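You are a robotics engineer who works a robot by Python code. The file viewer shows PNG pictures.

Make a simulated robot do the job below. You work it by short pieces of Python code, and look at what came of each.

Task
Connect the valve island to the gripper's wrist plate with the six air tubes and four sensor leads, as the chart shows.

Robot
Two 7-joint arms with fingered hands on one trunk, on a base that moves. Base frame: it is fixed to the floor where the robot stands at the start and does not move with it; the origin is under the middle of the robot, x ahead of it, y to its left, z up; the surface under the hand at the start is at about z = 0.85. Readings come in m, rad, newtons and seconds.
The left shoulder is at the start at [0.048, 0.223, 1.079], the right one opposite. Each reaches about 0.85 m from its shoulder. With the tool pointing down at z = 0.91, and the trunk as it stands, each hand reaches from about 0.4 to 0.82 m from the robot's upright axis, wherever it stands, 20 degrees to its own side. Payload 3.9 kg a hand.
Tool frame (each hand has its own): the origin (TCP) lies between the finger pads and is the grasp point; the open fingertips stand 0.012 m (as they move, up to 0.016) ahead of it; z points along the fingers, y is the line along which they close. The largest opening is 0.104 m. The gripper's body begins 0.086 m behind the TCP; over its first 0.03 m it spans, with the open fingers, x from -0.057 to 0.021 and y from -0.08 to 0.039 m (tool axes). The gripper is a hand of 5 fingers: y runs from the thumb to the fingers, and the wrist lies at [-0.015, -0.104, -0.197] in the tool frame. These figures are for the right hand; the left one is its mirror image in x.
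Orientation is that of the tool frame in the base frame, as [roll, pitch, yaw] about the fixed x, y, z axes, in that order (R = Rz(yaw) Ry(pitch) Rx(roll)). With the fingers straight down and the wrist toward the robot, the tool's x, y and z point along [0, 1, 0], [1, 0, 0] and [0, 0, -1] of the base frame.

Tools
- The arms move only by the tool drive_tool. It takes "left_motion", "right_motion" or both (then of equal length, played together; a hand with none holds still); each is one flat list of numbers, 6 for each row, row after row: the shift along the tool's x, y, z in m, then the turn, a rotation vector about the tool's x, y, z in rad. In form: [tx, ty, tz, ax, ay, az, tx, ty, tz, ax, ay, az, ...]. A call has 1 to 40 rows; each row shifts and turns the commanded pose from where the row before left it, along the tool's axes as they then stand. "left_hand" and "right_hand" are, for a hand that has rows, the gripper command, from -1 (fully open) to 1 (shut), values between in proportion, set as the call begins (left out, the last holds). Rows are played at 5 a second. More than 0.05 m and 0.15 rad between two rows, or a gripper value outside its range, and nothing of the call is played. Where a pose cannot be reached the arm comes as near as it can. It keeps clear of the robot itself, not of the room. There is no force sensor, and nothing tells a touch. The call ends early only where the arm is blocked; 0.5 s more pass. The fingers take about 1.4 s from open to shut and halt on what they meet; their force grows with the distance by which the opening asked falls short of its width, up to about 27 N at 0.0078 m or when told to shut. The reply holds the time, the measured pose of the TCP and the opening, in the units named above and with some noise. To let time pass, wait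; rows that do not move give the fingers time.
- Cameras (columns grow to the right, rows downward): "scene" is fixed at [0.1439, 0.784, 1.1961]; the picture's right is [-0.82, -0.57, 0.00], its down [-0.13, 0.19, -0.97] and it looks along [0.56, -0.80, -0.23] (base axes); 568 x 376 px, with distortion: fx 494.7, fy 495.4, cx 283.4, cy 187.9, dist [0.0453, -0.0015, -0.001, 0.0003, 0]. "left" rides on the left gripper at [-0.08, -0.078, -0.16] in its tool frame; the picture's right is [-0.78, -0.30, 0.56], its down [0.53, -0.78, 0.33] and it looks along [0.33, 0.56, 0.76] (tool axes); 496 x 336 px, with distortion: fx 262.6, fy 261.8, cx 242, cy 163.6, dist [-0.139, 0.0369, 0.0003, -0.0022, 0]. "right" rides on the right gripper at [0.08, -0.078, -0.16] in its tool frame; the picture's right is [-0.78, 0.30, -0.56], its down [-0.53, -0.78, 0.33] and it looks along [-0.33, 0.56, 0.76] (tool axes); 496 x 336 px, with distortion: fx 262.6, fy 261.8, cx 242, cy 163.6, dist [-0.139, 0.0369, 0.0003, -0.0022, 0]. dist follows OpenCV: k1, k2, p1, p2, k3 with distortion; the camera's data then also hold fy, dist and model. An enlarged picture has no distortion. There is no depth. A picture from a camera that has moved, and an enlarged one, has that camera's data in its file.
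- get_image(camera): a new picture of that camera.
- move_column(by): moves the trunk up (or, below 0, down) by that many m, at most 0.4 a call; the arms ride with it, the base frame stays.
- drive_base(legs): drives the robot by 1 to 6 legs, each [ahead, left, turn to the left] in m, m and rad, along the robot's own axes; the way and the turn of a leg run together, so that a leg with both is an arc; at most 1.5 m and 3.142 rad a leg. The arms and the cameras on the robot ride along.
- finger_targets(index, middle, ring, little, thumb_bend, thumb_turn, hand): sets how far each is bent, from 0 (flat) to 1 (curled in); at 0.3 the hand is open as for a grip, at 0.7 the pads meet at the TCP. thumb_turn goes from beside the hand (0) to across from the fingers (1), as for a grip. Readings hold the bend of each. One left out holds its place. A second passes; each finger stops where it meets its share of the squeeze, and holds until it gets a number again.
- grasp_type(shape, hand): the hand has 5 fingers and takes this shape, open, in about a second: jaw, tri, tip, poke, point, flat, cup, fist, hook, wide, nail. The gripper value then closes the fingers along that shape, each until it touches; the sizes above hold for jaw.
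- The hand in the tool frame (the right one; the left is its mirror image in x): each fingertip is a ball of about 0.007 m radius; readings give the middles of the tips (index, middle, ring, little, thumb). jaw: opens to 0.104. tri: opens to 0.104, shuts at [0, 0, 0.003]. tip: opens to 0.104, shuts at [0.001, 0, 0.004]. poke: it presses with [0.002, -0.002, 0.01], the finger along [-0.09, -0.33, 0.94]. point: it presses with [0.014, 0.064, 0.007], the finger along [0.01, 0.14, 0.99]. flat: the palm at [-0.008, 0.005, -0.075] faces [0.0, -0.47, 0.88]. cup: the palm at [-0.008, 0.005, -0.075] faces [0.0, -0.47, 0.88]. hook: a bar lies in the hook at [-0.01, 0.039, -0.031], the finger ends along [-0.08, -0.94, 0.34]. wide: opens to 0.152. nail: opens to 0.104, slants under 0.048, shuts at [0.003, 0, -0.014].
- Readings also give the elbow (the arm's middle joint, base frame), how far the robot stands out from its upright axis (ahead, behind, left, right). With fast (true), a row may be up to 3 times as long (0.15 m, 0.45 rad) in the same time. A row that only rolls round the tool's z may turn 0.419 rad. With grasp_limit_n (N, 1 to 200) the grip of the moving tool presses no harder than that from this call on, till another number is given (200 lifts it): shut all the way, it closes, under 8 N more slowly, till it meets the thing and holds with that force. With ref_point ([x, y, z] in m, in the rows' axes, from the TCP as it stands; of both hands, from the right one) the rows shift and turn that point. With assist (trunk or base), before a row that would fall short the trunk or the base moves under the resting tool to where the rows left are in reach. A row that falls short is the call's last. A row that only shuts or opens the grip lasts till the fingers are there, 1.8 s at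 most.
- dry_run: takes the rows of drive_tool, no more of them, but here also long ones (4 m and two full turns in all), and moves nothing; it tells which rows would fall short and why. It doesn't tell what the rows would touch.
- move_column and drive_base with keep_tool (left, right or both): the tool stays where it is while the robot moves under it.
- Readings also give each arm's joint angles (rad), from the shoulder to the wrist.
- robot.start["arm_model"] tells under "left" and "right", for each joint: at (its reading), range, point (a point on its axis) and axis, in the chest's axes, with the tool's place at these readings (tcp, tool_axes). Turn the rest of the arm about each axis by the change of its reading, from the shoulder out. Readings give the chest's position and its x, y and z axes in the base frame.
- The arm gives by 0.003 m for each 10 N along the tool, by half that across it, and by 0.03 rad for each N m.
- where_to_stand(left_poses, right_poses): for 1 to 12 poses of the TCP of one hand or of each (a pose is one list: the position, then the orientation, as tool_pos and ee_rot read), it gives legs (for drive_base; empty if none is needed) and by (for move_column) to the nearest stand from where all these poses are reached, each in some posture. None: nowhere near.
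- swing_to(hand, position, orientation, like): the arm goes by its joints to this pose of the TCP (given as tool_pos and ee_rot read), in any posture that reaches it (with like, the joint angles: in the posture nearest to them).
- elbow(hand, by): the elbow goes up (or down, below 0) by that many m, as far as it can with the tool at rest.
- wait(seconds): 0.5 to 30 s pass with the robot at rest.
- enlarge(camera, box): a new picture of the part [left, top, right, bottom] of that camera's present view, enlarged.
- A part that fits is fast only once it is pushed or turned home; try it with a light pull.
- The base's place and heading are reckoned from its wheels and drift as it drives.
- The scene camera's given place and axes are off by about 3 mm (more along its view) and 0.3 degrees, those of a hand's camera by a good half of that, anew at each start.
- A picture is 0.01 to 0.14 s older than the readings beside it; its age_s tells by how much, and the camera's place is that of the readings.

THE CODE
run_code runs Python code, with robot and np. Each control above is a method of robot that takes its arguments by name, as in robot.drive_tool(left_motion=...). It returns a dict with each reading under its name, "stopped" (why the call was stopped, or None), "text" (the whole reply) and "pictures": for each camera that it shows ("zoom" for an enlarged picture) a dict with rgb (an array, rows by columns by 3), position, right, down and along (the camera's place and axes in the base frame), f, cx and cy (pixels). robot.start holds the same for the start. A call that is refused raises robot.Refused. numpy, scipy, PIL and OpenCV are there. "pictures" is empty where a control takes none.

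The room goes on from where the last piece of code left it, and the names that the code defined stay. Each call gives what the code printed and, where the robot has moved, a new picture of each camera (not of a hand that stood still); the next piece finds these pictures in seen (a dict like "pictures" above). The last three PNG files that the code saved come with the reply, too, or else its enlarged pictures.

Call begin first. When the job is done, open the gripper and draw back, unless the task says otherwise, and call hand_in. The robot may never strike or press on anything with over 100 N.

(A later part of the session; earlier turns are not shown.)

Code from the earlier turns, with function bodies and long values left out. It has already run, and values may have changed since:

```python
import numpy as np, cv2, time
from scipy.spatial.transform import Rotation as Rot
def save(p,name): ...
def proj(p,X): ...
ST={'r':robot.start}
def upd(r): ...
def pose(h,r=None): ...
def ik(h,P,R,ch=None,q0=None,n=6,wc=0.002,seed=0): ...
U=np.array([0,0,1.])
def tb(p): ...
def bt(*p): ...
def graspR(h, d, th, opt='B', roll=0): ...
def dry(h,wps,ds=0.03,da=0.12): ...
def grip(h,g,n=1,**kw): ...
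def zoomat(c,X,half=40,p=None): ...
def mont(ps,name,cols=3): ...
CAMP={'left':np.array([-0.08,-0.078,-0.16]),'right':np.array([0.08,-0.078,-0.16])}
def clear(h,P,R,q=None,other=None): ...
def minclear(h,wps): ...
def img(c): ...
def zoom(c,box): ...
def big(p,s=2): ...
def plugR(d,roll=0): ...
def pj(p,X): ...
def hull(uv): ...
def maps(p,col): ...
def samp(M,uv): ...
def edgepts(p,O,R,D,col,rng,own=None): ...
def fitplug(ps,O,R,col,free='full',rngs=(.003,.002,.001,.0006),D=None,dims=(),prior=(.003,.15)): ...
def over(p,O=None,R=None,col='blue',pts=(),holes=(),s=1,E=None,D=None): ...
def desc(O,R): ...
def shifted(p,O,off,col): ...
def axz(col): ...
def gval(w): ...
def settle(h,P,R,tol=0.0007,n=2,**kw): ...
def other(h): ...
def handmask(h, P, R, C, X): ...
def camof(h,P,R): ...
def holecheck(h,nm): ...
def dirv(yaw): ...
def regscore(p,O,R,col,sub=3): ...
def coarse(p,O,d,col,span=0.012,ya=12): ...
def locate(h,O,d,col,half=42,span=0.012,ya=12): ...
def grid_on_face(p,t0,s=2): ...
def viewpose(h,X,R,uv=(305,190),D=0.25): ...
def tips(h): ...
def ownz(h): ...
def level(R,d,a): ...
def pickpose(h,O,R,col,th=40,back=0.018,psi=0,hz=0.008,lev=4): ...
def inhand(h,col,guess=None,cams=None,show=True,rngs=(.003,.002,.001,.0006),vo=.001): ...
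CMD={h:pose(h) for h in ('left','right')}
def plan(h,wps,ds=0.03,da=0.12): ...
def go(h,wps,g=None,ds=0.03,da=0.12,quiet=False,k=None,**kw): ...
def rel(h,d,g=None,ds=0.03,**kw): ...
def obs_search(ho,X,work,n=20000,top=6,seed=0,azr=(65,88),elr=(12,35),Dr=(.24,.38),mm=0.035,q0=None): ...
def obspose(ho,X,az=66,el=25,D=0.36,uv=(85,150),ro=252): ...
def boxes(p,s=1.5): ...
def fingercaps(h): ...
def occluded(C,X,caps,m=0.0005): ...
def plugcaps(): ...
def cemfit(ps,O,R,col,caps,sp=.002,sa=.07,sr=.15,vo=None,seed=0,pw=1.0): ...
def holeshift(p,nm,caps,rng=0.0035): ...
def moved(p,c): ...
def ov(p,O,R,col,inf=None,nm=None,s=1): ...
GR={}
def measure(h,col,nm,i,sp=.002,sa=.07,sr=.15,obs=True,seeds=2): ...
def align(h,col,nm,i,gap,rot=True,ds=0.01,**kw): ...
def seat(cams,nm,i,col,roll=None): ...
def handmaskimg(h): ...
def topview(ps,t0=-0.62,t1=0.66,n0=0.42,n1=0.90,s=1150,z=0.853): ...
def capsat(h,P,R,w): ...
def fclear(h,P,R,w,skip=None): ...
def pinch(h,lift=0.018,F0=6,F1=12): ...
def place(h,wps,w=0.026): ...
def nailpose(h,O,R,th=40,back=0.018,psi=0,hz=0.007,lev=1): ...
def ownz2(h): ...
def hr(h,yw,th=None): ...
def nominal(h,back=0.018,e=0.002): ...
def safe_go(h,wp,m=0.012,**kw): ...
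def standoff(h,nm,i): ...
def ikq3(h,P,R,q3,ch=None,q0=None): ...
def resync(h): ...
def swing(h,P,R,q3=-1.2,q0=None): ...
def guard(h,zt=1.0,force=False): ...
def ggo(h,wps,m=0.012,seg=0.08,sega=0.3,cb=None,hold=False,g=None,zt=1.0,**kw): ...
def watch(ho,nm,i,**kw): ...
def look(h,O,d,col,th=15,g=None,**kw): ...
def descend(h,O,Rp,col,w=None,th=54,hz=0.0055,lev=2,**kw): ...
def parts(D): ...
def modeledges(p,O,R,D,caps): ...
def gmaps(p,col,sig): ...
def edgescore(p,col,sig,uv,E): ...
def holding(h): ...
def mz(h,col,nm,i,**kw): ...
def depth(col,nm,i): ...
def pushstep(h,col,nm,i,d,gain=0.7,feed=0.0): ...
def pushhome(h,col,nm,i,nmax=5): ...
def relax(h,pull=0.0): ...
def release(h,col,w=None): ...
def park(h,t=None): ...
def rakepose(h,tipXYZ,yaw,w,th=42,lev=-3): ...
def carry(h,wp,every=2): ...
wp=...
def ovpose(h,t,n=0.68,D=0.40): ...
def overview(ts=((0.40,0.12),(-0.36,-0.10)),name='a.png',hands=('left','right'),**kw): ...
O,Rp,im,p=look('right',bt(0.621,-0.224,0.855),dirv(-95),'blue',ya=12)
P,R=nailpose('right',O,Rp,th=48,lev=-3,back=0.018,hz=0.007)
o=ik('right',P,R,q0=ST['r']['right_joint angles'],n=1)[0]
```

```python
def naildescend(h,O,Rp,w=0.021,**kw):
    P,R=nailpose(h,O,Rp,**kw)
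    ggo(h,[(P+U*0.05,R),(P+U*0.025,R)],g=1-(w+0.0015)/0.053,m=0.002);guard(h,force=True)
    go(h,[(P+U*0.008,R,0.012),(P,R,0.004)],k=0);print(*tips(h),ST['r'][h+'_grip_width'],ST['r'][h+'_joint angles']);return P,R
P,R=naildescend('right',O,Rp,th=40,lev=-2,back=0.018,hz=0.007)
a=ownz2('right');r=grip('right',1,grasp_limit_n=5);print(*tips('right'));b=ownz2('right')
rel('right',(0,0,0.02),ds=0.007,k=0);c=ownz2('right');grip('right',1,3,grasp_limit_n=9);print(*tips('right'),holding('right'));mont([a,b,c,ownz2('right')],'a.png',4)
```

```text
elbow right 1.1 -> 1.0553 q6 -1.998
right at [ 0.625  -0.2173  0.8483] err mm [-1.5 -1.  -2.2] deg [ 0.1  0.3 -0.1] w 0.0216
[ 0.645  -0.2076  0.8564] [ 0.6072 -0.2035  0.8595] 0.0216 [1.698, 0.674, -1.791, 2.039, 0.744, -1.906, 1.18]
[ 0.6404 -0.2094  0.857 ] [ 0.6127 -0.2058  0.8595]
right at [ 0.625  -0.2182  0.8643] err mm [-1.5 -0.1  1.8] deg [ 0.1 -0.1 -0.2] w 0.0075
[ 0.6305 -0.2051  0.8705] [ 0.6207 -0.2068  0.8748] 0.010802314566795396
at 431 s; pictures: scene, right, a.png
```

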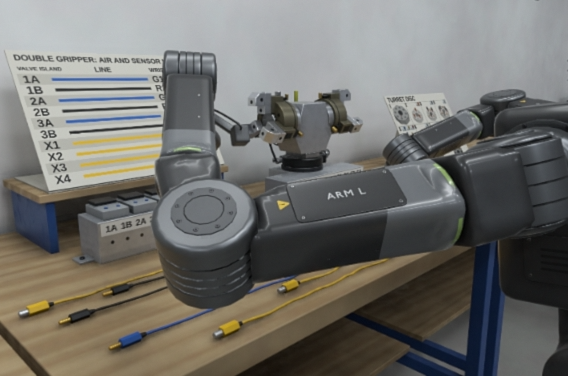

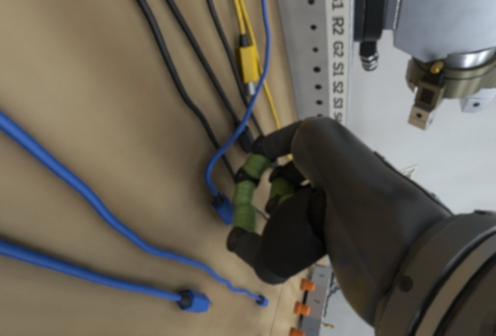

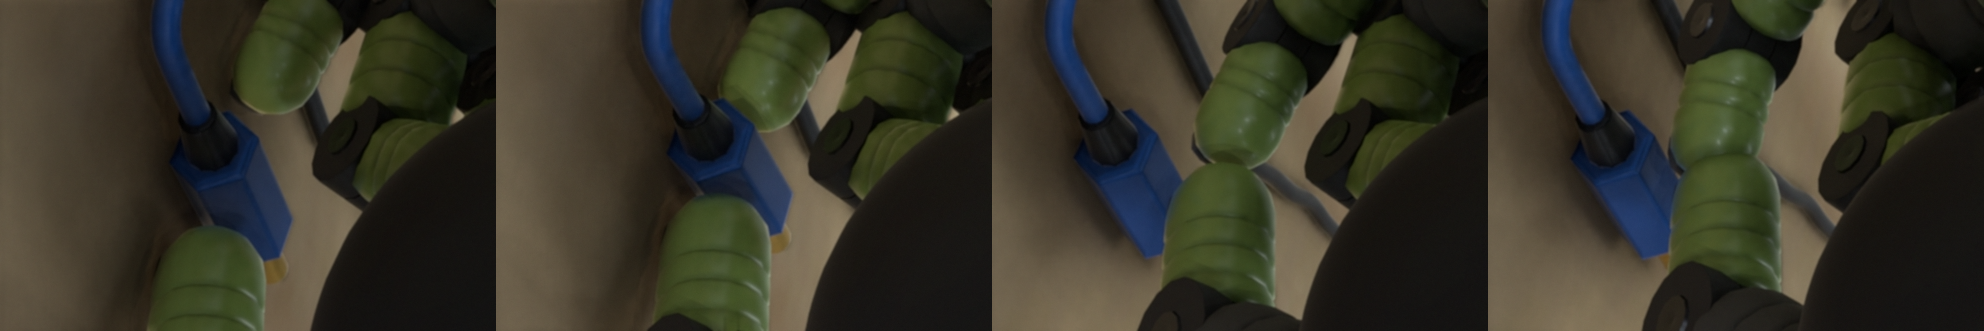

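```python
rel('right',(0,0,0.06),quiet=True)
r=upd(robot.grasp_type(shape='tip',hand='right'));grip('right',gval(0.024),3)
O,Rp,im,p=look('right',O,Rp[:,0],'blue',ya=12)
def own_e(h,col,sp=.002,sa=.05,sr=.3,seeds=2):
    P,R=pose(h);o,r=GR[h];p=ownz(h);caps=fingercaps(h)
    fits=[cemfit([p],P+R@o,R@r,col,caps,sp,sa,sr,[.00002],seed=k) for k in range(seeds)];fits.sort(key=lambda f:-f[2]['score']);O,Rq,inf=fits[0]
    f=np.array(ST['r'][h+'_fingertips']);ro=Rot.from_matrix(plugR(Rq[:,0]).T@Rq).as_rotvec()[0];dev=(ro-np.pi/6+np.pi/6)%(np.pi/3)-np.pi/6
    Rl=plugR(Rq[:,0],dev);GR[h]=(R.T@(O-P),R.T@Rq)
    print('flats off %.0f'%np.degrees(dev),'idx',(Rl.T@(P+R@f[0]-O)*1000).round(1),'thb',(Rl.T@(P+R@f[4]-O)*1000).round(1),'z',O[2].round(4),inf['good'],inf['n'])
    return ov(p,O,Rq,col,inf['info'][0])
P,R=descend('right',O,Rp,'blue',th=56,lev=3,hz=0.0045,w=0.022)
GR['right']=(R.T@(O+U*0.003-P),R.T@Rp)
ims=[]
r=grip('right',1,grasp_limit_n=6);print(*tips('right'));ims.append(own_e('right','blue'))
r=grip('right',1,4,grasp_limit_n=14);print(*tips('right'));ims.append(own_e('right','blue'))
mont(ims,'a.png')
```

```text
O [ 0.6223 -0.2306  0.855 ] yaw -95.7 pitch 0.0 roll 0 [128] 128 0.08 moved 0.2
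clear [('plate', (174.5, 3)), ('fix2', (191.4, 3))] cam [ 0.5634 -0.0239  0.8757]
 elbow right 1.1691 -> 1.1362 q6 -2.011
right at [ 0.6254 -0.2082  0.858 ] err mm [-0.6 -1.2 -2.2] deg [0.2 0.1 0.1] w 0.0206
[ 0.6436 -0.2132  0.8563] [ 0.6064 -0.2102  0.8577] [1.892, 0.396, -2.155, 1.965, 0.853, -1.969, 1.351]
[ 0.6391 -0.214   0.8571] [ 0.6105 -0.2108  0.858 ]
flats off 28 idx [-18.6  11.5  -5.2] thb [-20.1 -13.6   9. ] z 0.8564 [123] [133]
[ 0.6383 -0.2142  0.8564] [ 0.616  -0.2102  0.859 ]
flats off 28 idx [-20.9   9.9  -3.9] thb [-22.7  -8.8   9.1] z 0.8553 [90] [93]
at 447 s; pictures: scene, right, a.png
```

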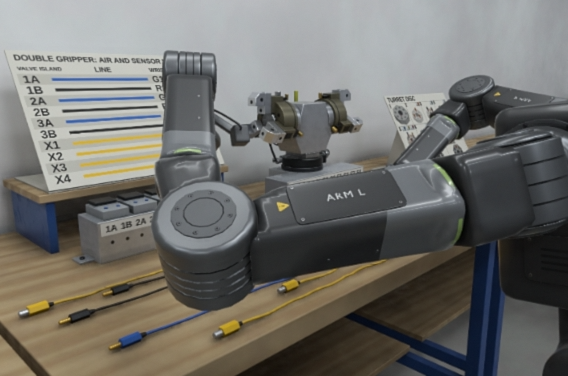

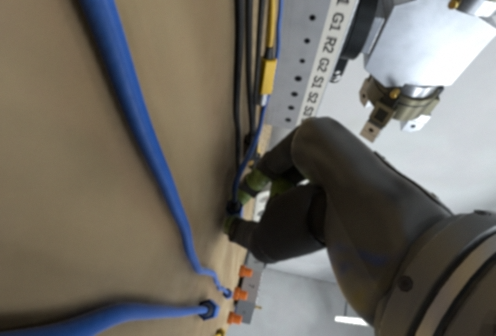

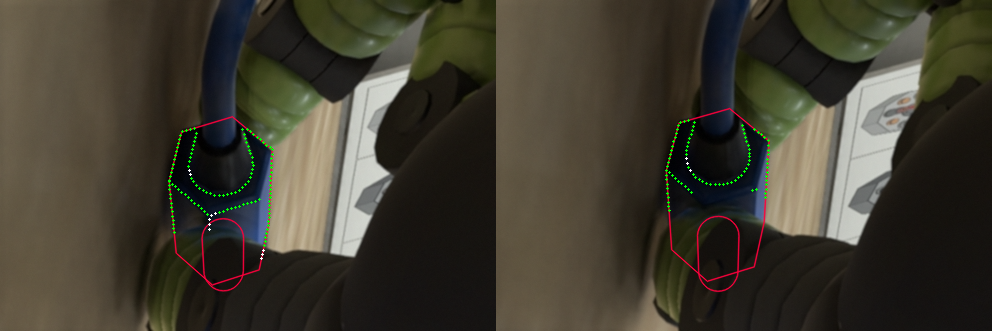

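```python
ims=[]
r=grip('right',1,4,grasp_limit_n=6);print(*tips('right'));ims.append(own_e('right','blue'))
y=CMD['right'][1][:,1];go('right',[(CMD['right'][0]-y*[1,1,0]*0.005,None)],ds=0.002,k=0);print(*tips('right'));ims.append(own_e('right','blue'))
rel('right',(0,0,0.016),ds=0.005,k=0);print(*tips('right'),holding('right'));ims.append(own_e('right','blue'))
mont(ims,'a.png')
```

```text
[ 0.6381 -0.2142  0.8564] [ 0.6139 -0.2114  0.8581]
flats off -29 idx [-21.5   8.9   6.4] thb [-22.1 -13.2  -3.8] z 0.8552 [105] [107]
right at [ 0.6222 -0.2086  0.8582] err mm [-2.3 -0.4 -2.4] deg [0.3 0.5 0.1] w 0.0077
[ 0.6339 -0.2137  0.8561] [ 0.6113 -0.2103  0.8587]
flats off -27 idx [-21.7   6.8   5.6] thb [-22.9 -14.8  -2.3] z 0.8541 [95] [105]
right at [ 0.6194 -0.2099  0.8733] err mm [ 0.5  1.  -1.5] deg [ 0.1 -0.1  0.1] w 0.0069
[ 0.6299 -0.2137  0.8708] [ 0.6064 -0.2123  0.872 ] 0.02353847913523726
flats off -21 idx [-22.4   7.6   6.3] thb [-22.8 -14.7  -1.1] z 0.8673 [124] [127]
at 451 s; pictures: scene, right, a.png
```

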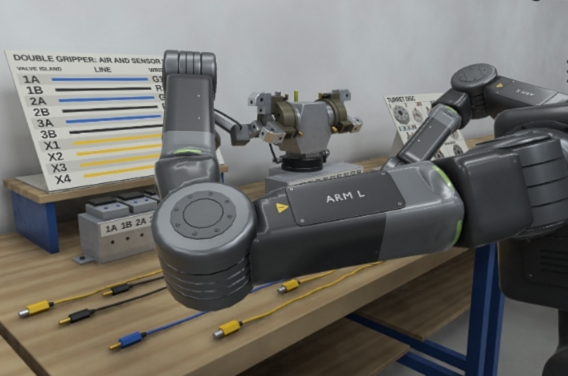

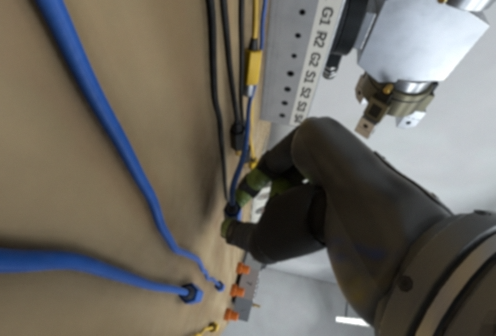

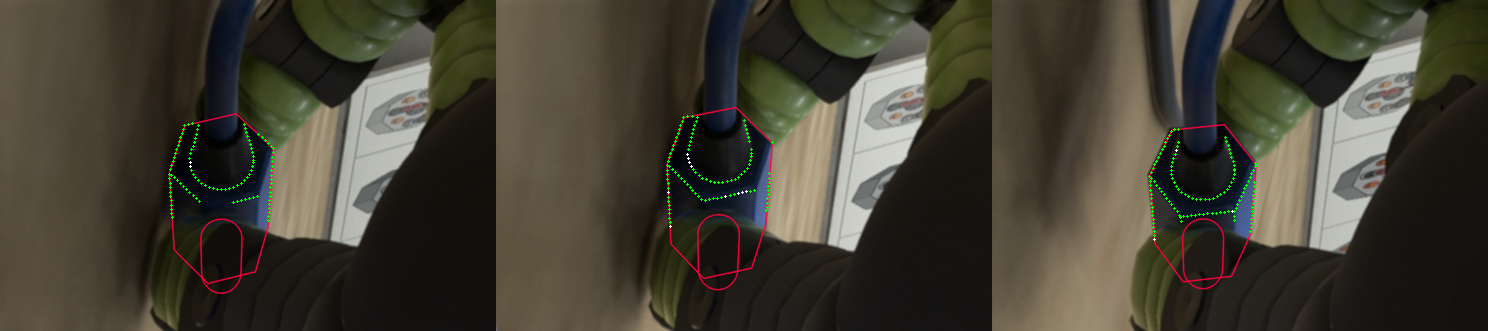

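```python
ims=[]
for k in range(2):
    upd(robot.wait(seconds=8));print(*tips('right'),holding('right'));ims.append(own_e('right','blue',seeds=1))
r=grip('right',1,4,grasp_limit_n=3.5);upd(robot.wait(seconds=2));print(*tips('right'),holding('right'));ims.append(own_e('right','blue',seeds=1))
mont(ims,'a.png')
```

```text
[ 0.6303 -0.2137  0.8704] [ 0.6068 -0.2123  0.8716] 0.02353847913523726
flats off -21 idx [-21.8   7.7   6.2] thb [-22.8 -14.7  -1. ] z 0.8668 [124] [127]
[ 0.6303 -0.2137  0.8704] [ 0.6068 -0.2123  0.8716] 0.02353847913523726
flats off -21 idx [-21.5   7.7   6.3] thb [-22.7 -14.6  -1.1] z 0.8668 [113] [114]
[ 0.6303 -0.2137  0.8704] [ 0.6068 -0.2123  0.8716] 0.02353847913523726
flats off -21 idx [-21.3   7.7   6.2] thb [-22.6 -14.6  -1.1] z 0.8668 [113] [115]
at 470 s; pictures: scene, a.png
```

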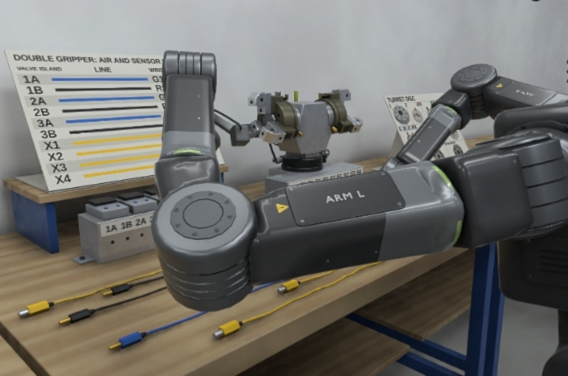

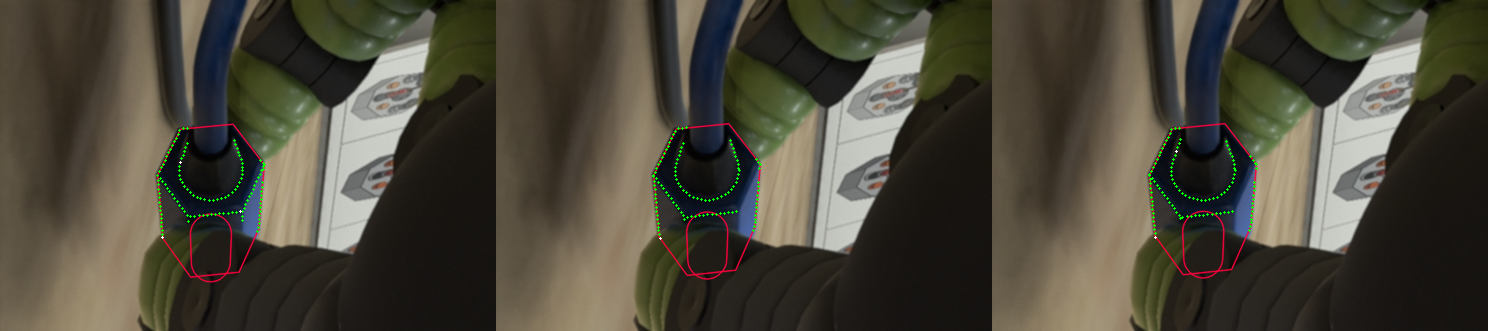

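```python
def guard(h,zt=1.0,force=False):
    r=ST['r'];q=r[h+'_joint angles'];z=r[h+'_elbow'][2]
    if (q[5]>-0.8 or (force and q[5]>-1.3)) and z>zt+0.025:
        r=upd(robot.elbow(hand=h,by=float(max(zt-z,-0.12))));q=r[h+'_joint angles']
    if q[5]>0: print('WRIST FLIPPED',h,q)
def gripstate(h,col):
    P,R=pose(h);o,r=GR[h];p=ownz(h);O,Rq,inf=cemfit([p],P+R@o,R@r,col,fingercaps(h),.001,.04,.15,[.00002])
    f=np.array(ST['r'][h+'_fingertips']);a,b=Rq.T@(P+R@f[0]-O),Rq.T@(P+R@f[4]-O);u=(b-a)[1:];u/=np.linalg.norm(u)
    e=abs(a[1]*u[1]-a[2]*u[0]);dev=(np.arctan2(u[1],u[0]))%(np.pi/3)-np.pi/6;GR[h]=(R.T@(O-P),R.T@Rq);d=R.T@Rq[:,0]
    return e*1000,np.degrees(dev),np.degrees(np.arctan2(d[2],abs(d[0]))),np.degrees(np.arcsin(d[1])),p['rgb'][60:280,120:380]
def carry(h,wp,col,seg=0.04,emax=None):
    ims=[]
    def cb(j):
        s=gripstate(h,col);ims.append(s[4]);print(tb(CMD[h][0]).round(3),'e %.1f flat %.0f th %.0f yaw %.0f'%s[:4],'q6',ST['r'][h+'_joint angles'][5])
        if emax and s[0]>emax: raise RuntimeError('grip going')
    try: ggo(h,wp,hold=True,seg=seg,sega=0.22,cb=cb,ds=0.012,da=0.06,m=0.008)
    finally: mont(ims[-14:] or [ownz(h)],'c.png',7)
grip('right',1,2,grasp_limit_n=7)
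carry('right',[(bt(0.615,-0.235,0.915),hr('right',-97,56)),(bt(0.595,-0.33,0.93),hr('right',-95,56))],'blue')
```

```text
[ 0.617 -0.222  0.893] e 2.5 flat 23 th 58 yaw 5 q6 -1.944
[ 0.615 -0.235  0.915] e 2.0 flat 24 th 58 yaw 4 q6 -1.948
[ 0.608 -0.267  0.92 ] e 1.5 flat 23 th 57 yaw 3 q6 -1.908
[ 0.602 -0.299  0.925] e 2.0 flat 24 th 57 yaw 3 q6 -1.883
[ 0.595 -0.33   0.93 ] e 3.2 flat 24 th 56 yaw 2 q6 -1.836
at 475 s; pictures: scene, right, c.png
```

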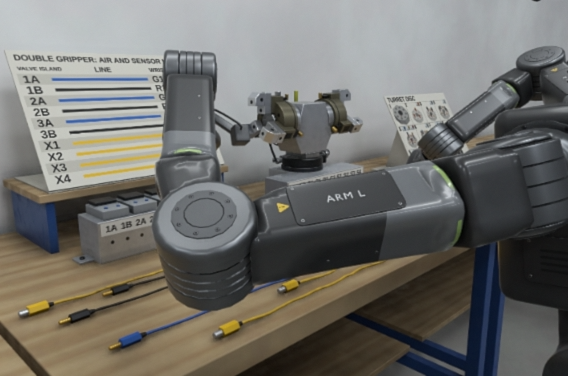

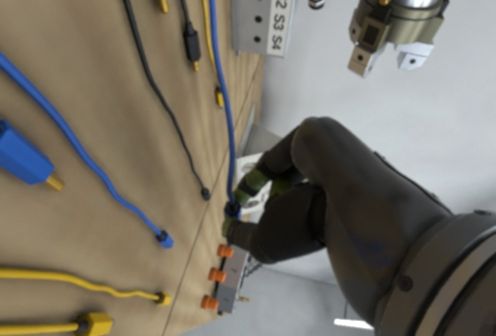

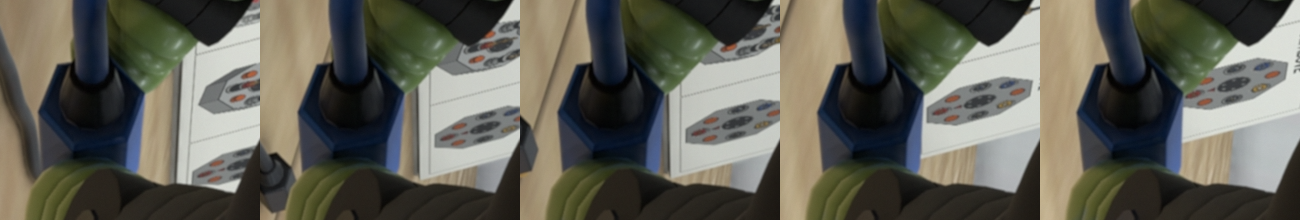

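```python
w=viewpose('left',bt(0.68,-0.05,0.87),graspR('left',dirv(10),25),(330,130),0.46);print(tb(w[0]))
ggo('left',[w],m=0.03,ds=0.04,da=0.14,seg=0.12)
def rot_view(h,s=1.3):
    p=img(h);return big(np.rot90(p['rgb'],-1 if h=='left' else 1),s)
save(rot_view('left'),'a.png')
```

```text
[0.6222 0.1068 1.1133]
at 479 s; pictures: scene, left, a.png
```

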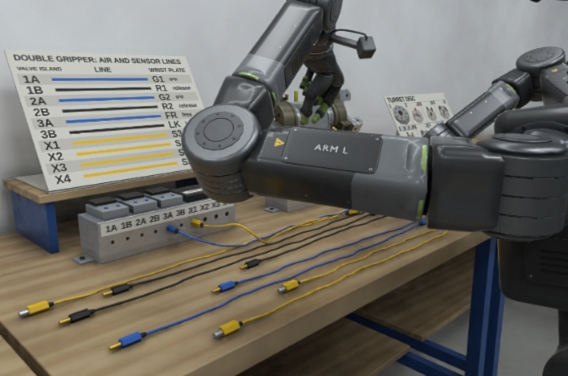

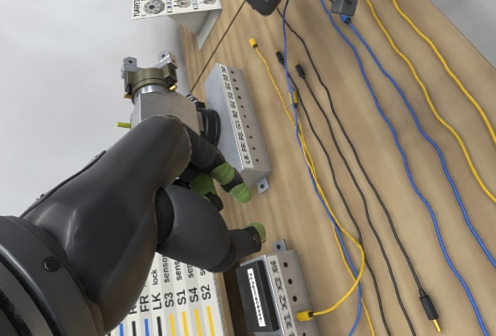

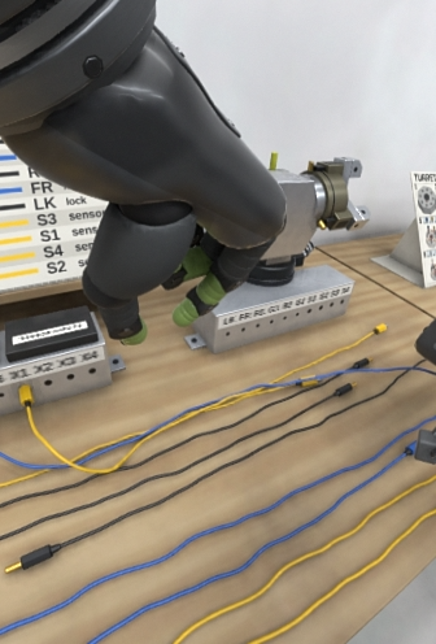

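```python
carry('right',[(bt(0.595,-0.30,0.985),hr('right',-85,56)),(bt(0.60,-0.24,0.995),hr('right',-62,54))],'blue',emax=4.2)
a=rot_view('left')
carry('right',[(bt(0.62,-0.19,0.985),hr('right',-40,54))],'blue',emax=4.2)
mont([a,rot_view('left')],'a.png')
```

```text
[ 0.595 -0.315  0.958] e 2.9 flat 25 th 56 yaw 2 q6 -1.824
[ 0.595 -0.3    0.985] e 0.2 flat 25 th 55 yaw 1 q6 -1.784
[ 0.597 -0.27   0.99 ] e 2.8 flat 25 th 55 yaw 1 q6 -1.679
[ 0.6   -0.24   0.995] e 1.9 flat 25 th 56 yaw 1 q6 -1.548
[ 0.61  -0.215  0.99 ] e 2.3 flat 25 th 57 yaw 2 q6 -1.384
[ 0.62  -0.19   0.985] e 2.2 flat 23 th 56 yaw 1 q6 -1.206
at 487 s; pictures: scene, right, c.png, a.png
```

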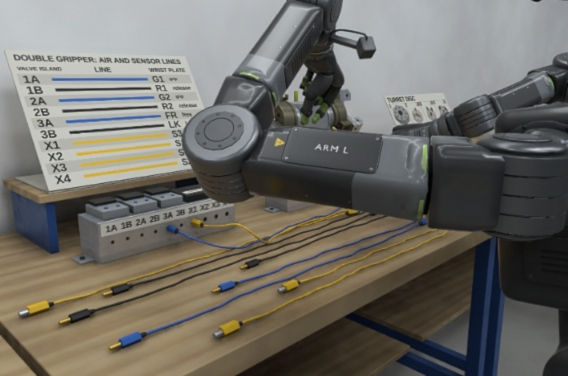

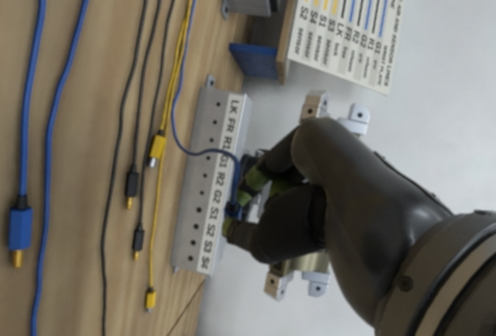

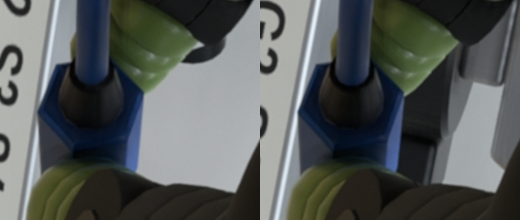

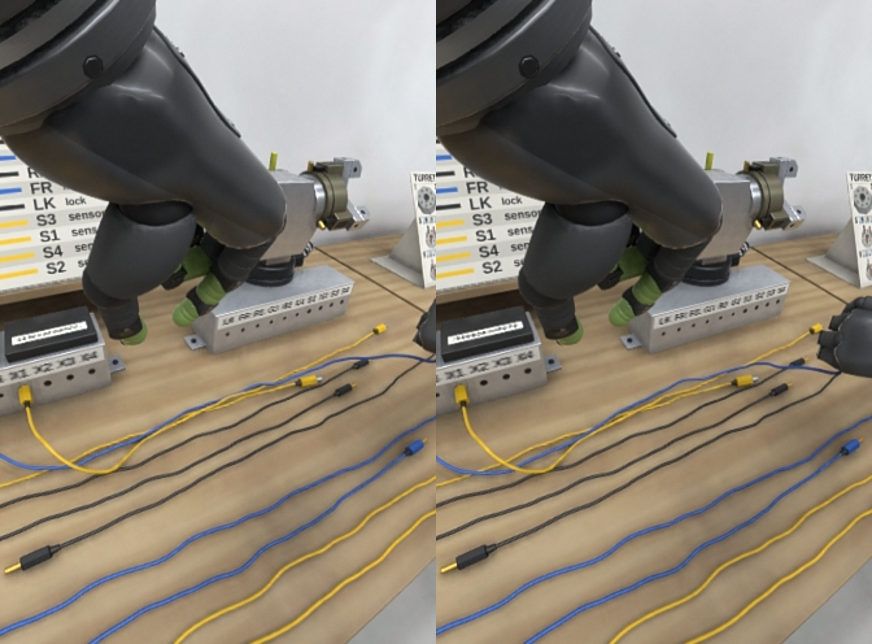

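```python
carry('right',[(bt(0.685,-0.185,0.975),hr('right',-20,54)),(bt(0.745,-0.165,0.955),hr('right',-8,54))],'blue',emax=4.2)
a=rot_view('left')
carry('right',[(bt(0.775,-0.13,0.915),hr('right',0,54)),standoff('right','W',1)],'blue',emax=4.2)
mont([a,rot_view('left')],'a.png')
```

```text
[ 0.653 -0.188  0.98 ] e 1.4 flat 22 th 57 yaw 1 q6 -0.913
[ 0.685 -0.185  0.975] e 1.8 flat 22 th 57 yaw 2 q6 -0.923
[ 0.715 -0.175  0.965] e 2.3 flat 26 th 58 yaw 1 q6 -0.888
[ 0.745 -0.165  0.955] e 3.1 flat 25 th 58 yaw 1 q6 -0.796
[ 0.76  -0.148  0.935] e 1.1 flat 25 th 59 yaw 2 q6 -0.745
[ 0.775 -0.13   0.915] e 5.3 flat 18 th 57 yaw 2 q6 -0.7
Traceback (most recent call last):
  File "code94", line 3, in <module>
    carry('right',[(bt(0.775,-0.13,0.915),hr('right',0,54)),standoff('right','W',1)],'blue',emax=4.2)
    ~~~~~^^^^^^^^^^^^^^^^^^^^^^^^^^^^^^^^^^^^^^^^^^^^^^^^^^^^^^^^^^^^^^^^^^^^^^^^^^^^^^^^^^^^^^^^^^^^
  File "code91", line 16, in carry
    try: ggo(h,wp,hold=True,seg=seg,sega=0.22,cb=cb,ds=0.012,da=0.06,m=0.008)
         ~~~^^^^^^^^^^^^^^^^^^^^^^^^^^^^^^^^^^^^^^^^^^^^^^^^^^^^^^^^^^^^^^^^^
  File "code91", line 15, in cb
    if emax and s[0]>emax: raise RuntimeError('grip going')
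                           ^^^^^^^^^^^^^^^^^^^^^^^^^^^^^^^^
RuntimeError: grip going
at 497 s; pictures: scene, right, c.png
```

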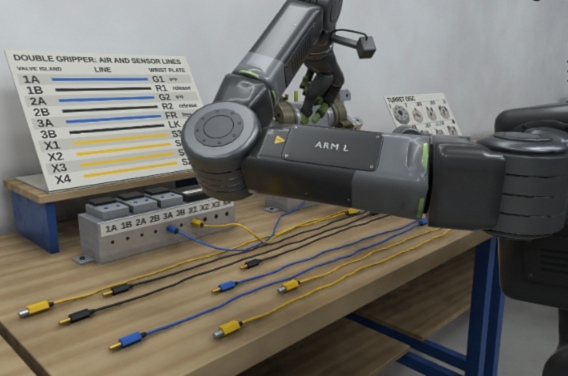

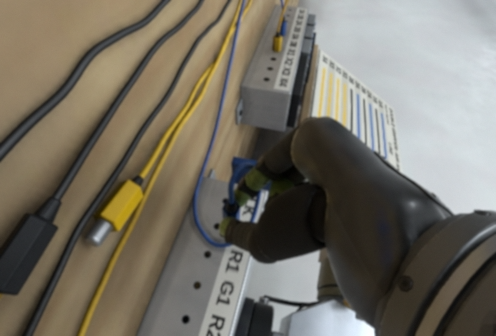

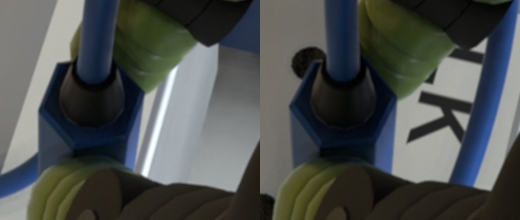

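```python
z=zoomat('left',bt(0.77,-0.11,0.91),80);save(big(np.rot90(z['rgb'],-1),1.5),'b.png');mont([a,rot_view('left')],'a.png')
```

```text
at 497 s; pictures: b.png, a.png
```

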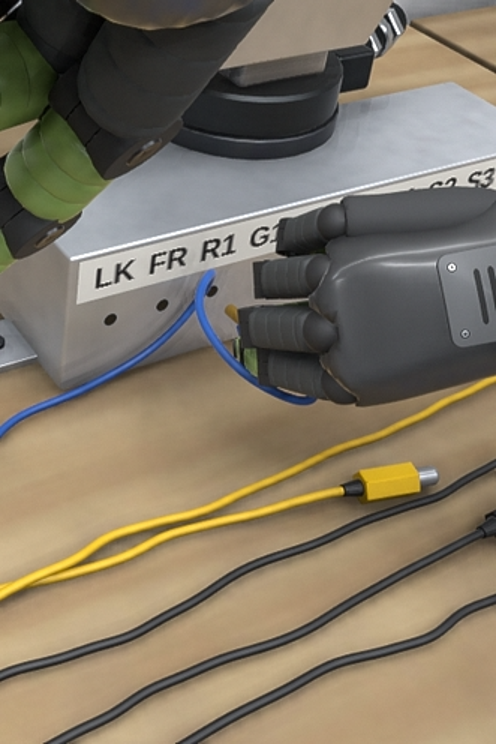

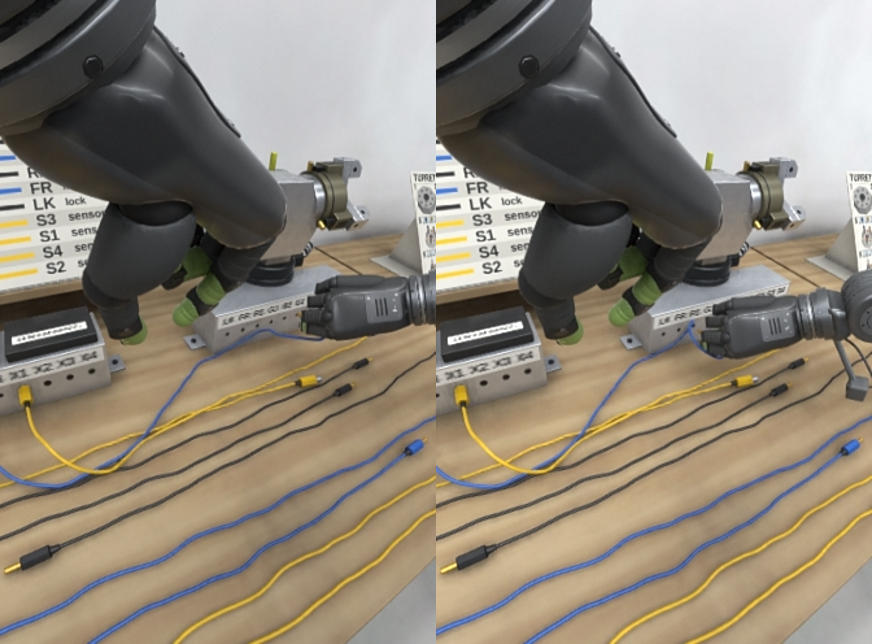

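```python
grip('right',1,2,grasp_limit_n=8)
carry('right',[(bt(0.745,-0.165,0.95),hr('right',-8,54)),(bt(0.71,-0.24,0.95),hr('right',-20,54))],'blue')
a=rot_view('left')
carry('right',[(bt(0.71,-0.32,0.94),hr('right',-22,54))],'blue')
mont([a,rot_view('left')],'a.png')
```

```text
[ 0.76  -0.147  0.932] e 5.2 flat 17 th 59 yaw 2 q6 -0.735
[ 0.745 -0.165  0.95 ] e 4.1 flat 18 th 59 yaw 2 q6 -0.789
[ 0.733 -0.19   0.95 ] e 4.3 flat 19 th 59 yaw 2 q6 -0.789
[ 0.722 -0.215  0.95 ] e 3.5 flat 19 th 58 yaw 2 q6 -0.791
[ 0.71 -0.24  0.95] e 3.4 flat 17 th 58 yaw 2 q6 -0.794
[ 0.71  -0.266  0.947] e 3.8 flat 20 th 58 yaw 2 q6 -0.723
[ 0.71  -0.293  0.943] e 4.3 flat 18 th 58 yaw 1 q6 -0.744
[ 0.71 -0.32  0.94] e 3.2 flat 18 th 58 yaw 3 q6 -0.67
at 507 s; pictures: scene, right, c.png, a.png
```

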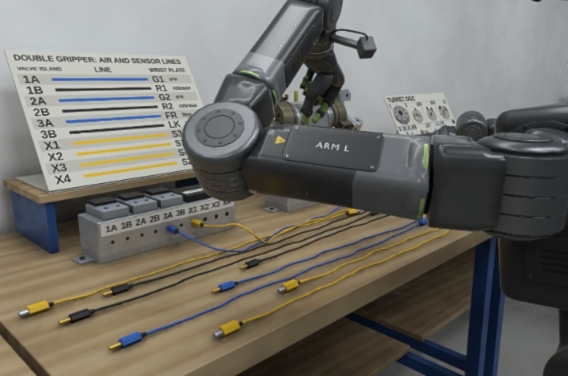

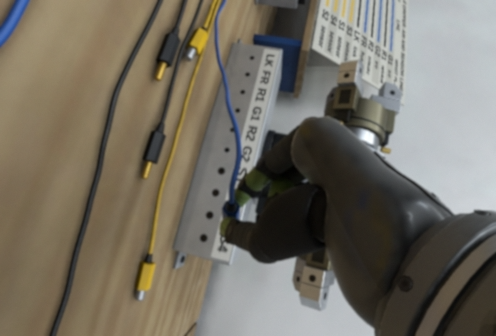

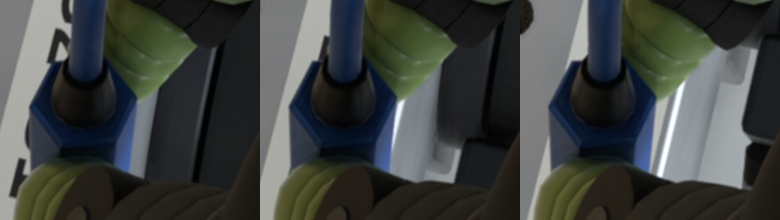

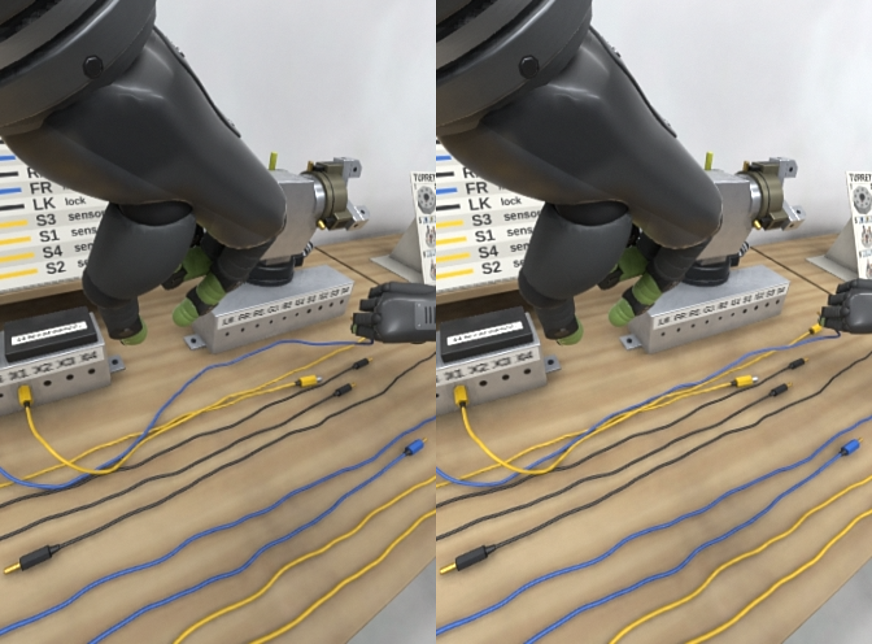

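```python
carry('right',[(bt(0.69,-0.325,0.975),hr('right',-45,54))],'blue')
def cablemask(p,col):
    a=p['rgb'].astype(np.float32);s=a.sum(2)+30
    if col=='blue': return (a[...,2]-a[...,0])/s>0.05
    if col=='yellow': return (a[...,0]-a[...,2])/s>0.3
    return a.mean(2)<70
pl=img('left');ps=img('scene');pr=img('right')
zl=zoom('left',[230,0,440,330][:2]+[496,178]);
mont([big(np.rot90(pl['rgb'],-1),1.5),big(pr,1.5)],'a.png')
```

```text
[ 0.7   -0.323  0.958] e 6.6 flat 19 th 58 yaw 3 q6 -0.885
[ 0.69  -0.325  0.975] e 2.7 flat 19 th 58 yaw 3 q6 -1.178
at 510 s; pictures: scene, right, c.png, a.png
```

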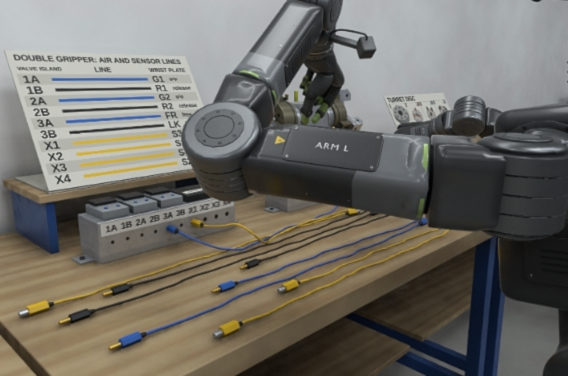

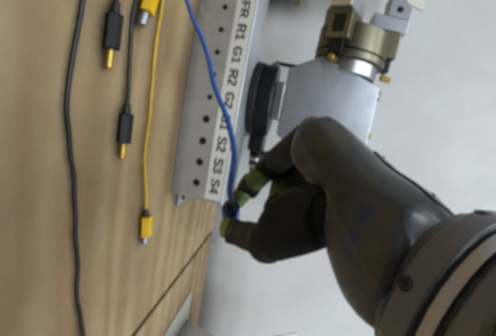

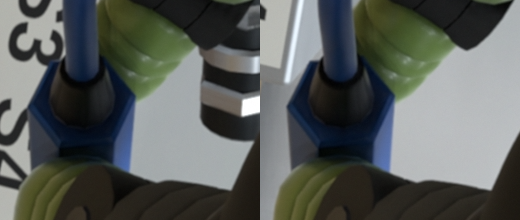

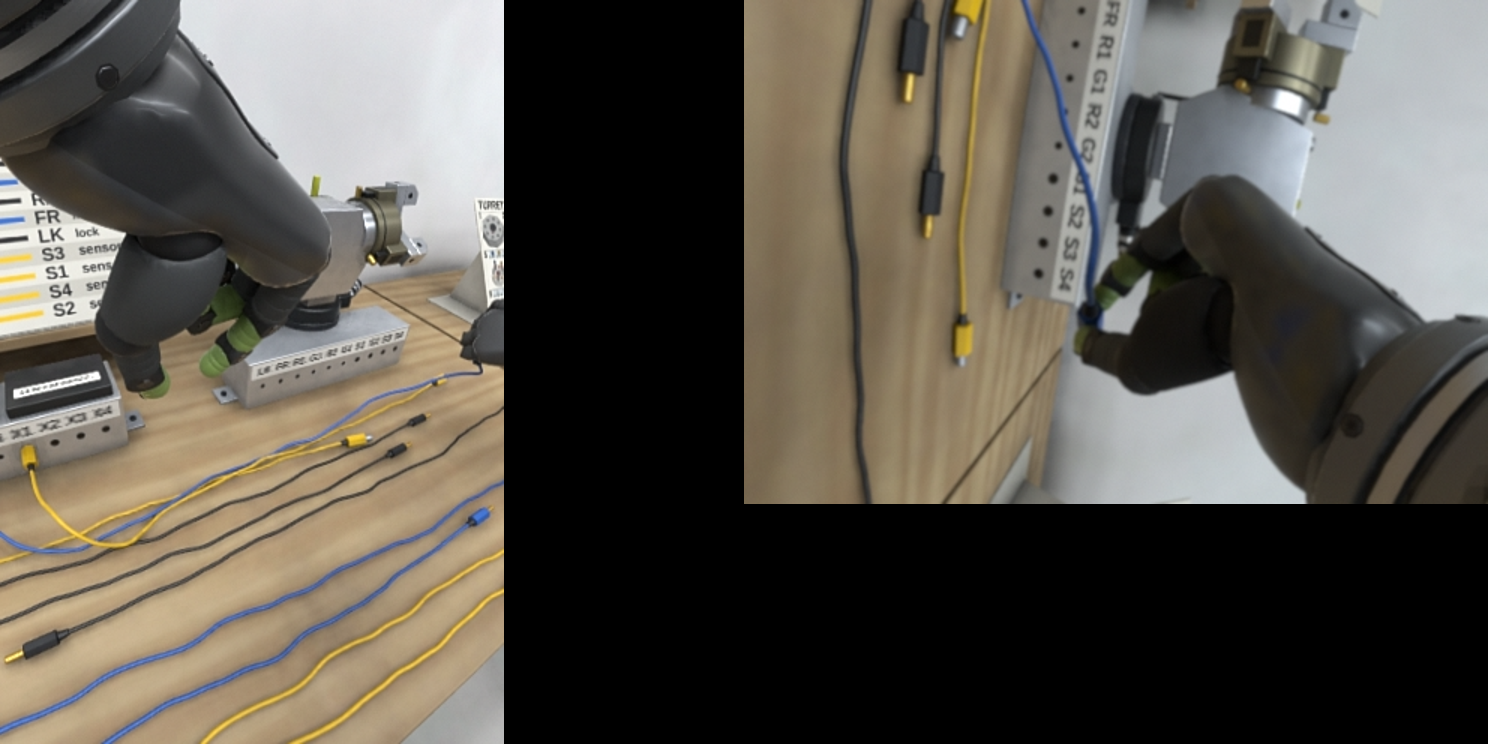

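```python
def carve(ps,col,ts,nr=(0.62,0.80),zr=(0.85,0.99)):
    DT=[cv2.distanceTransform((~cablemask(p,col)).astype(np.uint8),cv2.DIST_L2,3) for p in ps]
    for t in ts:
        nn,zz=np.meshgrid(np.arange(*nr,0.002),np.arange(*zr,0.002));X=bt(np.c_[nn.ravel(),np.full(nn.size,t),zz.ravel()]);c=np.zeros(len(X))
        for p,D in zip(ps,DT):
            uv=proj(p,X);H,W=D.shape;ok=(uv[:,0]>0)&(uv[:,0]<W-1)&(uv[:,1]>0)&(uv[:,1]<H-1);ui=np.clip(uv,0,[W-1,H-1]).round().astype(int)
            c+=np.where(ok,np.minimum(D[ui[:,1],ui[:,0]],6),3)
        k=c<=c.min()+0.3;print(t,c.min().round(1),tb(X[k]).mean(0),tb(X[k]).std(0))
zs=zoom('scene',[240,180,400,286]);zl=zoom('left',[240,0,400,260][:2]+[496,250]);
carve([pl,zs],'blue',[0.05,0.0,-0.05,-0.1,-0.15]);carve([pl,pr],'blue',[-0.15,-0.2,-0.25]);save(zs,'a.png')
```

```text
0.05 0.0 [0.7448 0.05   0.8585] [0.002  0.     0.0024]
0.0 1.0 [ 0.755 -0.     0.854] [0.001 0.    0.   ]
-0.05 3.0 [ 0.6634 -0.05    0.9772] [0.0042 0.     0.0068]
-0.1 0.0 [ 0.7493 -0.1     0.8622] [0.003 0.    0.002]
-0.15 1.4 [ 0.758 -0.15   0.866] [0.002 0.    0.002]
-0.15 3.0 [ 0.7202 -0.15    0.9175] [0.0266 0.     0.041 ]
-0.2 0.0 [ 0.734 -0.2    0.913] [0.0024 0.     0.0022]
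-0.25 0.0 [ 0.6977 -0.25    0.9503] [0.0071 0.     0.0077]
at 510 s; pictures: a.png
```

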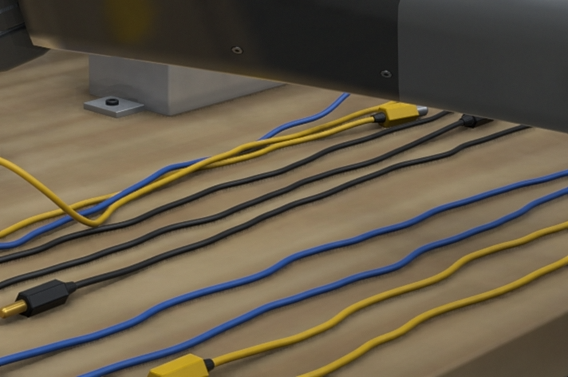

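```python
wpA=[(bt(0.64,-0.27,1.07),hr('right',-65,54)),(bt(0.60,-0.215,1.155),hr('right',-72,54))]
wpB=[(bt(0.59,-0.17,1.06),hr('right',-65,54)),(bt(0.61,-0.15,0.98),hr('right',-42,54))]
wpC=[(bt(0.69,-0.135,0.94),hr('right',-18,54)),(bt(0.765,-0.12,0.905),hr('right',0,54))]
print(minclear('right',wpA+wpB+wpC));dry('right',wpA+wpB+wpC,ds=0.05,da=0.15)
q=ST['r']['right_joint angles']
for P,R in wpA+wpB+wpC:
    e,q=ikq3('right',P,R,-1.2,q0=q);print(round(e,3),q.round(2),clear('right',P,R,q)['arm'])
```

```text
[('table', (0.043, 5)), ('plate', (0.071, 0)), ('fix2', (0.093, 5))]
every row is in reach
right fingertips at the last pose, as now bent (base frame): [[0.737, -0.243, 0.902], [0.693, -0.251, 0.943], [0.696, -0.255, 0.961], [0.697, -0.258, 0.973], [0.732, -0.267, 0.903]]
0.0 [ 1.77  0.98 -1.2   2.25  0.72 -1.81  0.22] (0.205, 17)
0.02 [ 2.19  0.77 -1.36  2.14  1.02 -2.01  0.4 ] (0.149, 18)
0.022 [ 1.94  0.72 -1.36  2.35  0.86 -2.01  0.55] (0.133, 14)
0.0 [ 1.47  0.85 -1.2   2.48  0.51 -1.69  0.23] (0.155, 14)
0.0 [ 1.34  1.   -1.2   2.2   0.64 -0.93 -0.2 ] (0.18, 14)
0.0 [ 1.31  0.9  -1.2   1.79  1.24 -0.57 -1.01] (0.216, 14)
at 510 s; pictures: scene
```

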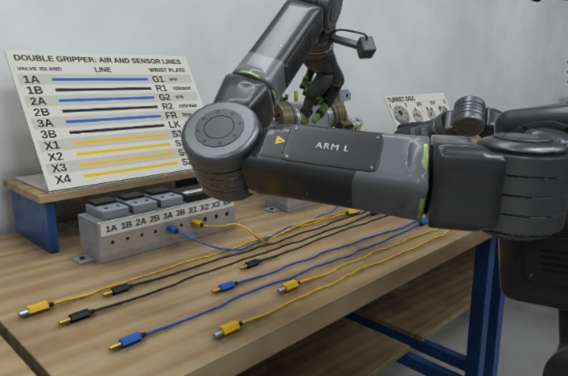

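```python
carry('right',wpA,'blue',seg=0.07);a=rot_view('left');s1=zoom('scene',[200,150,440,310])
carry('right',wpB,'blue',seg=0.07);b=rot_view('left');s2=zoom('scene',[200,150,440,310])
mont([a,b],'a.png');mont([s1,s2],'b.png')
```

```text
[ 0.665 -0.297  1.023] e 5.8 flat 20 th 58 yaw 4 q6 -1.623
[ 0.64 -0.27  1.07] e 4.1 flat 19 th 57 yaw 3 q6 -2.018
[ 0.62  -0.242  1.113] e 5.1 flat 14 th 58 yaw 4 q6 -2.007
[ 0.6   -0.215  1.155] e 3.0 flat 18 th 57 yaw 5 q6 -2.014
[ 0.595 -0.192  1.107] e 2.4 flat 20 th 57 yaw 5 q6 -1.899
Traceback (most recent call last):
  File "code100", line 2, in <module>
    carry('right',wpB,'blue',seg=0.07);b=rot_view('left');s2=zoom('scene',[200,150,440,310])
    ~~~~~^^^^^^^^^^^^^^^^^^^^^^^^^^^^^
  File "code91", line 16, in carry
    try: ggo(h,wp,hold=True,seg=seg,sega=0.22,cb=cb,ds=0.012,da=0.06,m=0.008)
         ~~~^^^^^^^^^^^^^^^^^^^^^^^^^^^^^^^^^^^^^^^^^^^^^^^^^^^^^^^^^^^^^^^^^
RuntimeError: lost plug at [ 0.59 -0.17  1.06]
at 521 s; pictures: scene, right, c.png
```

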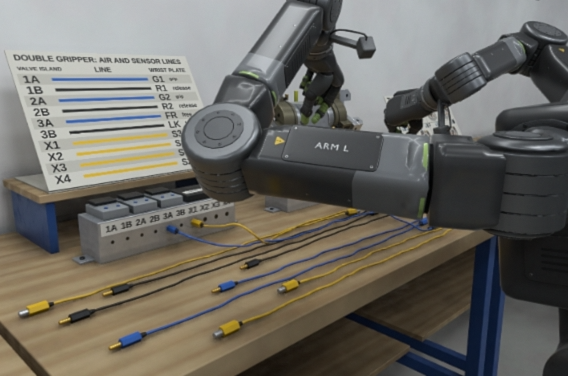

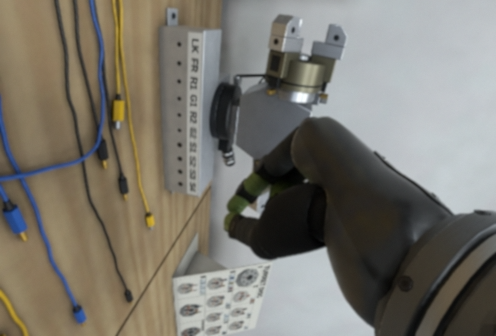

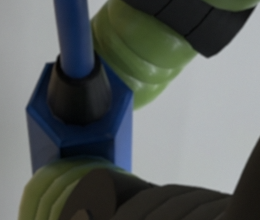

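```python
grip('right',gval(0.024),2)
ggo('right',[ovpose('right',-0.25,0.62)],m=0.02,ds=0.04,da=0.14,seg=0.12)
p1=img('right');p2=img('left')
save(topview([('right',p1),('left',p2)],t0=-0.55,t1=0.35,n0=0.38,s=1400),'b.png')
```

```text
at 526 s; pictures: scene, right, b.png
```

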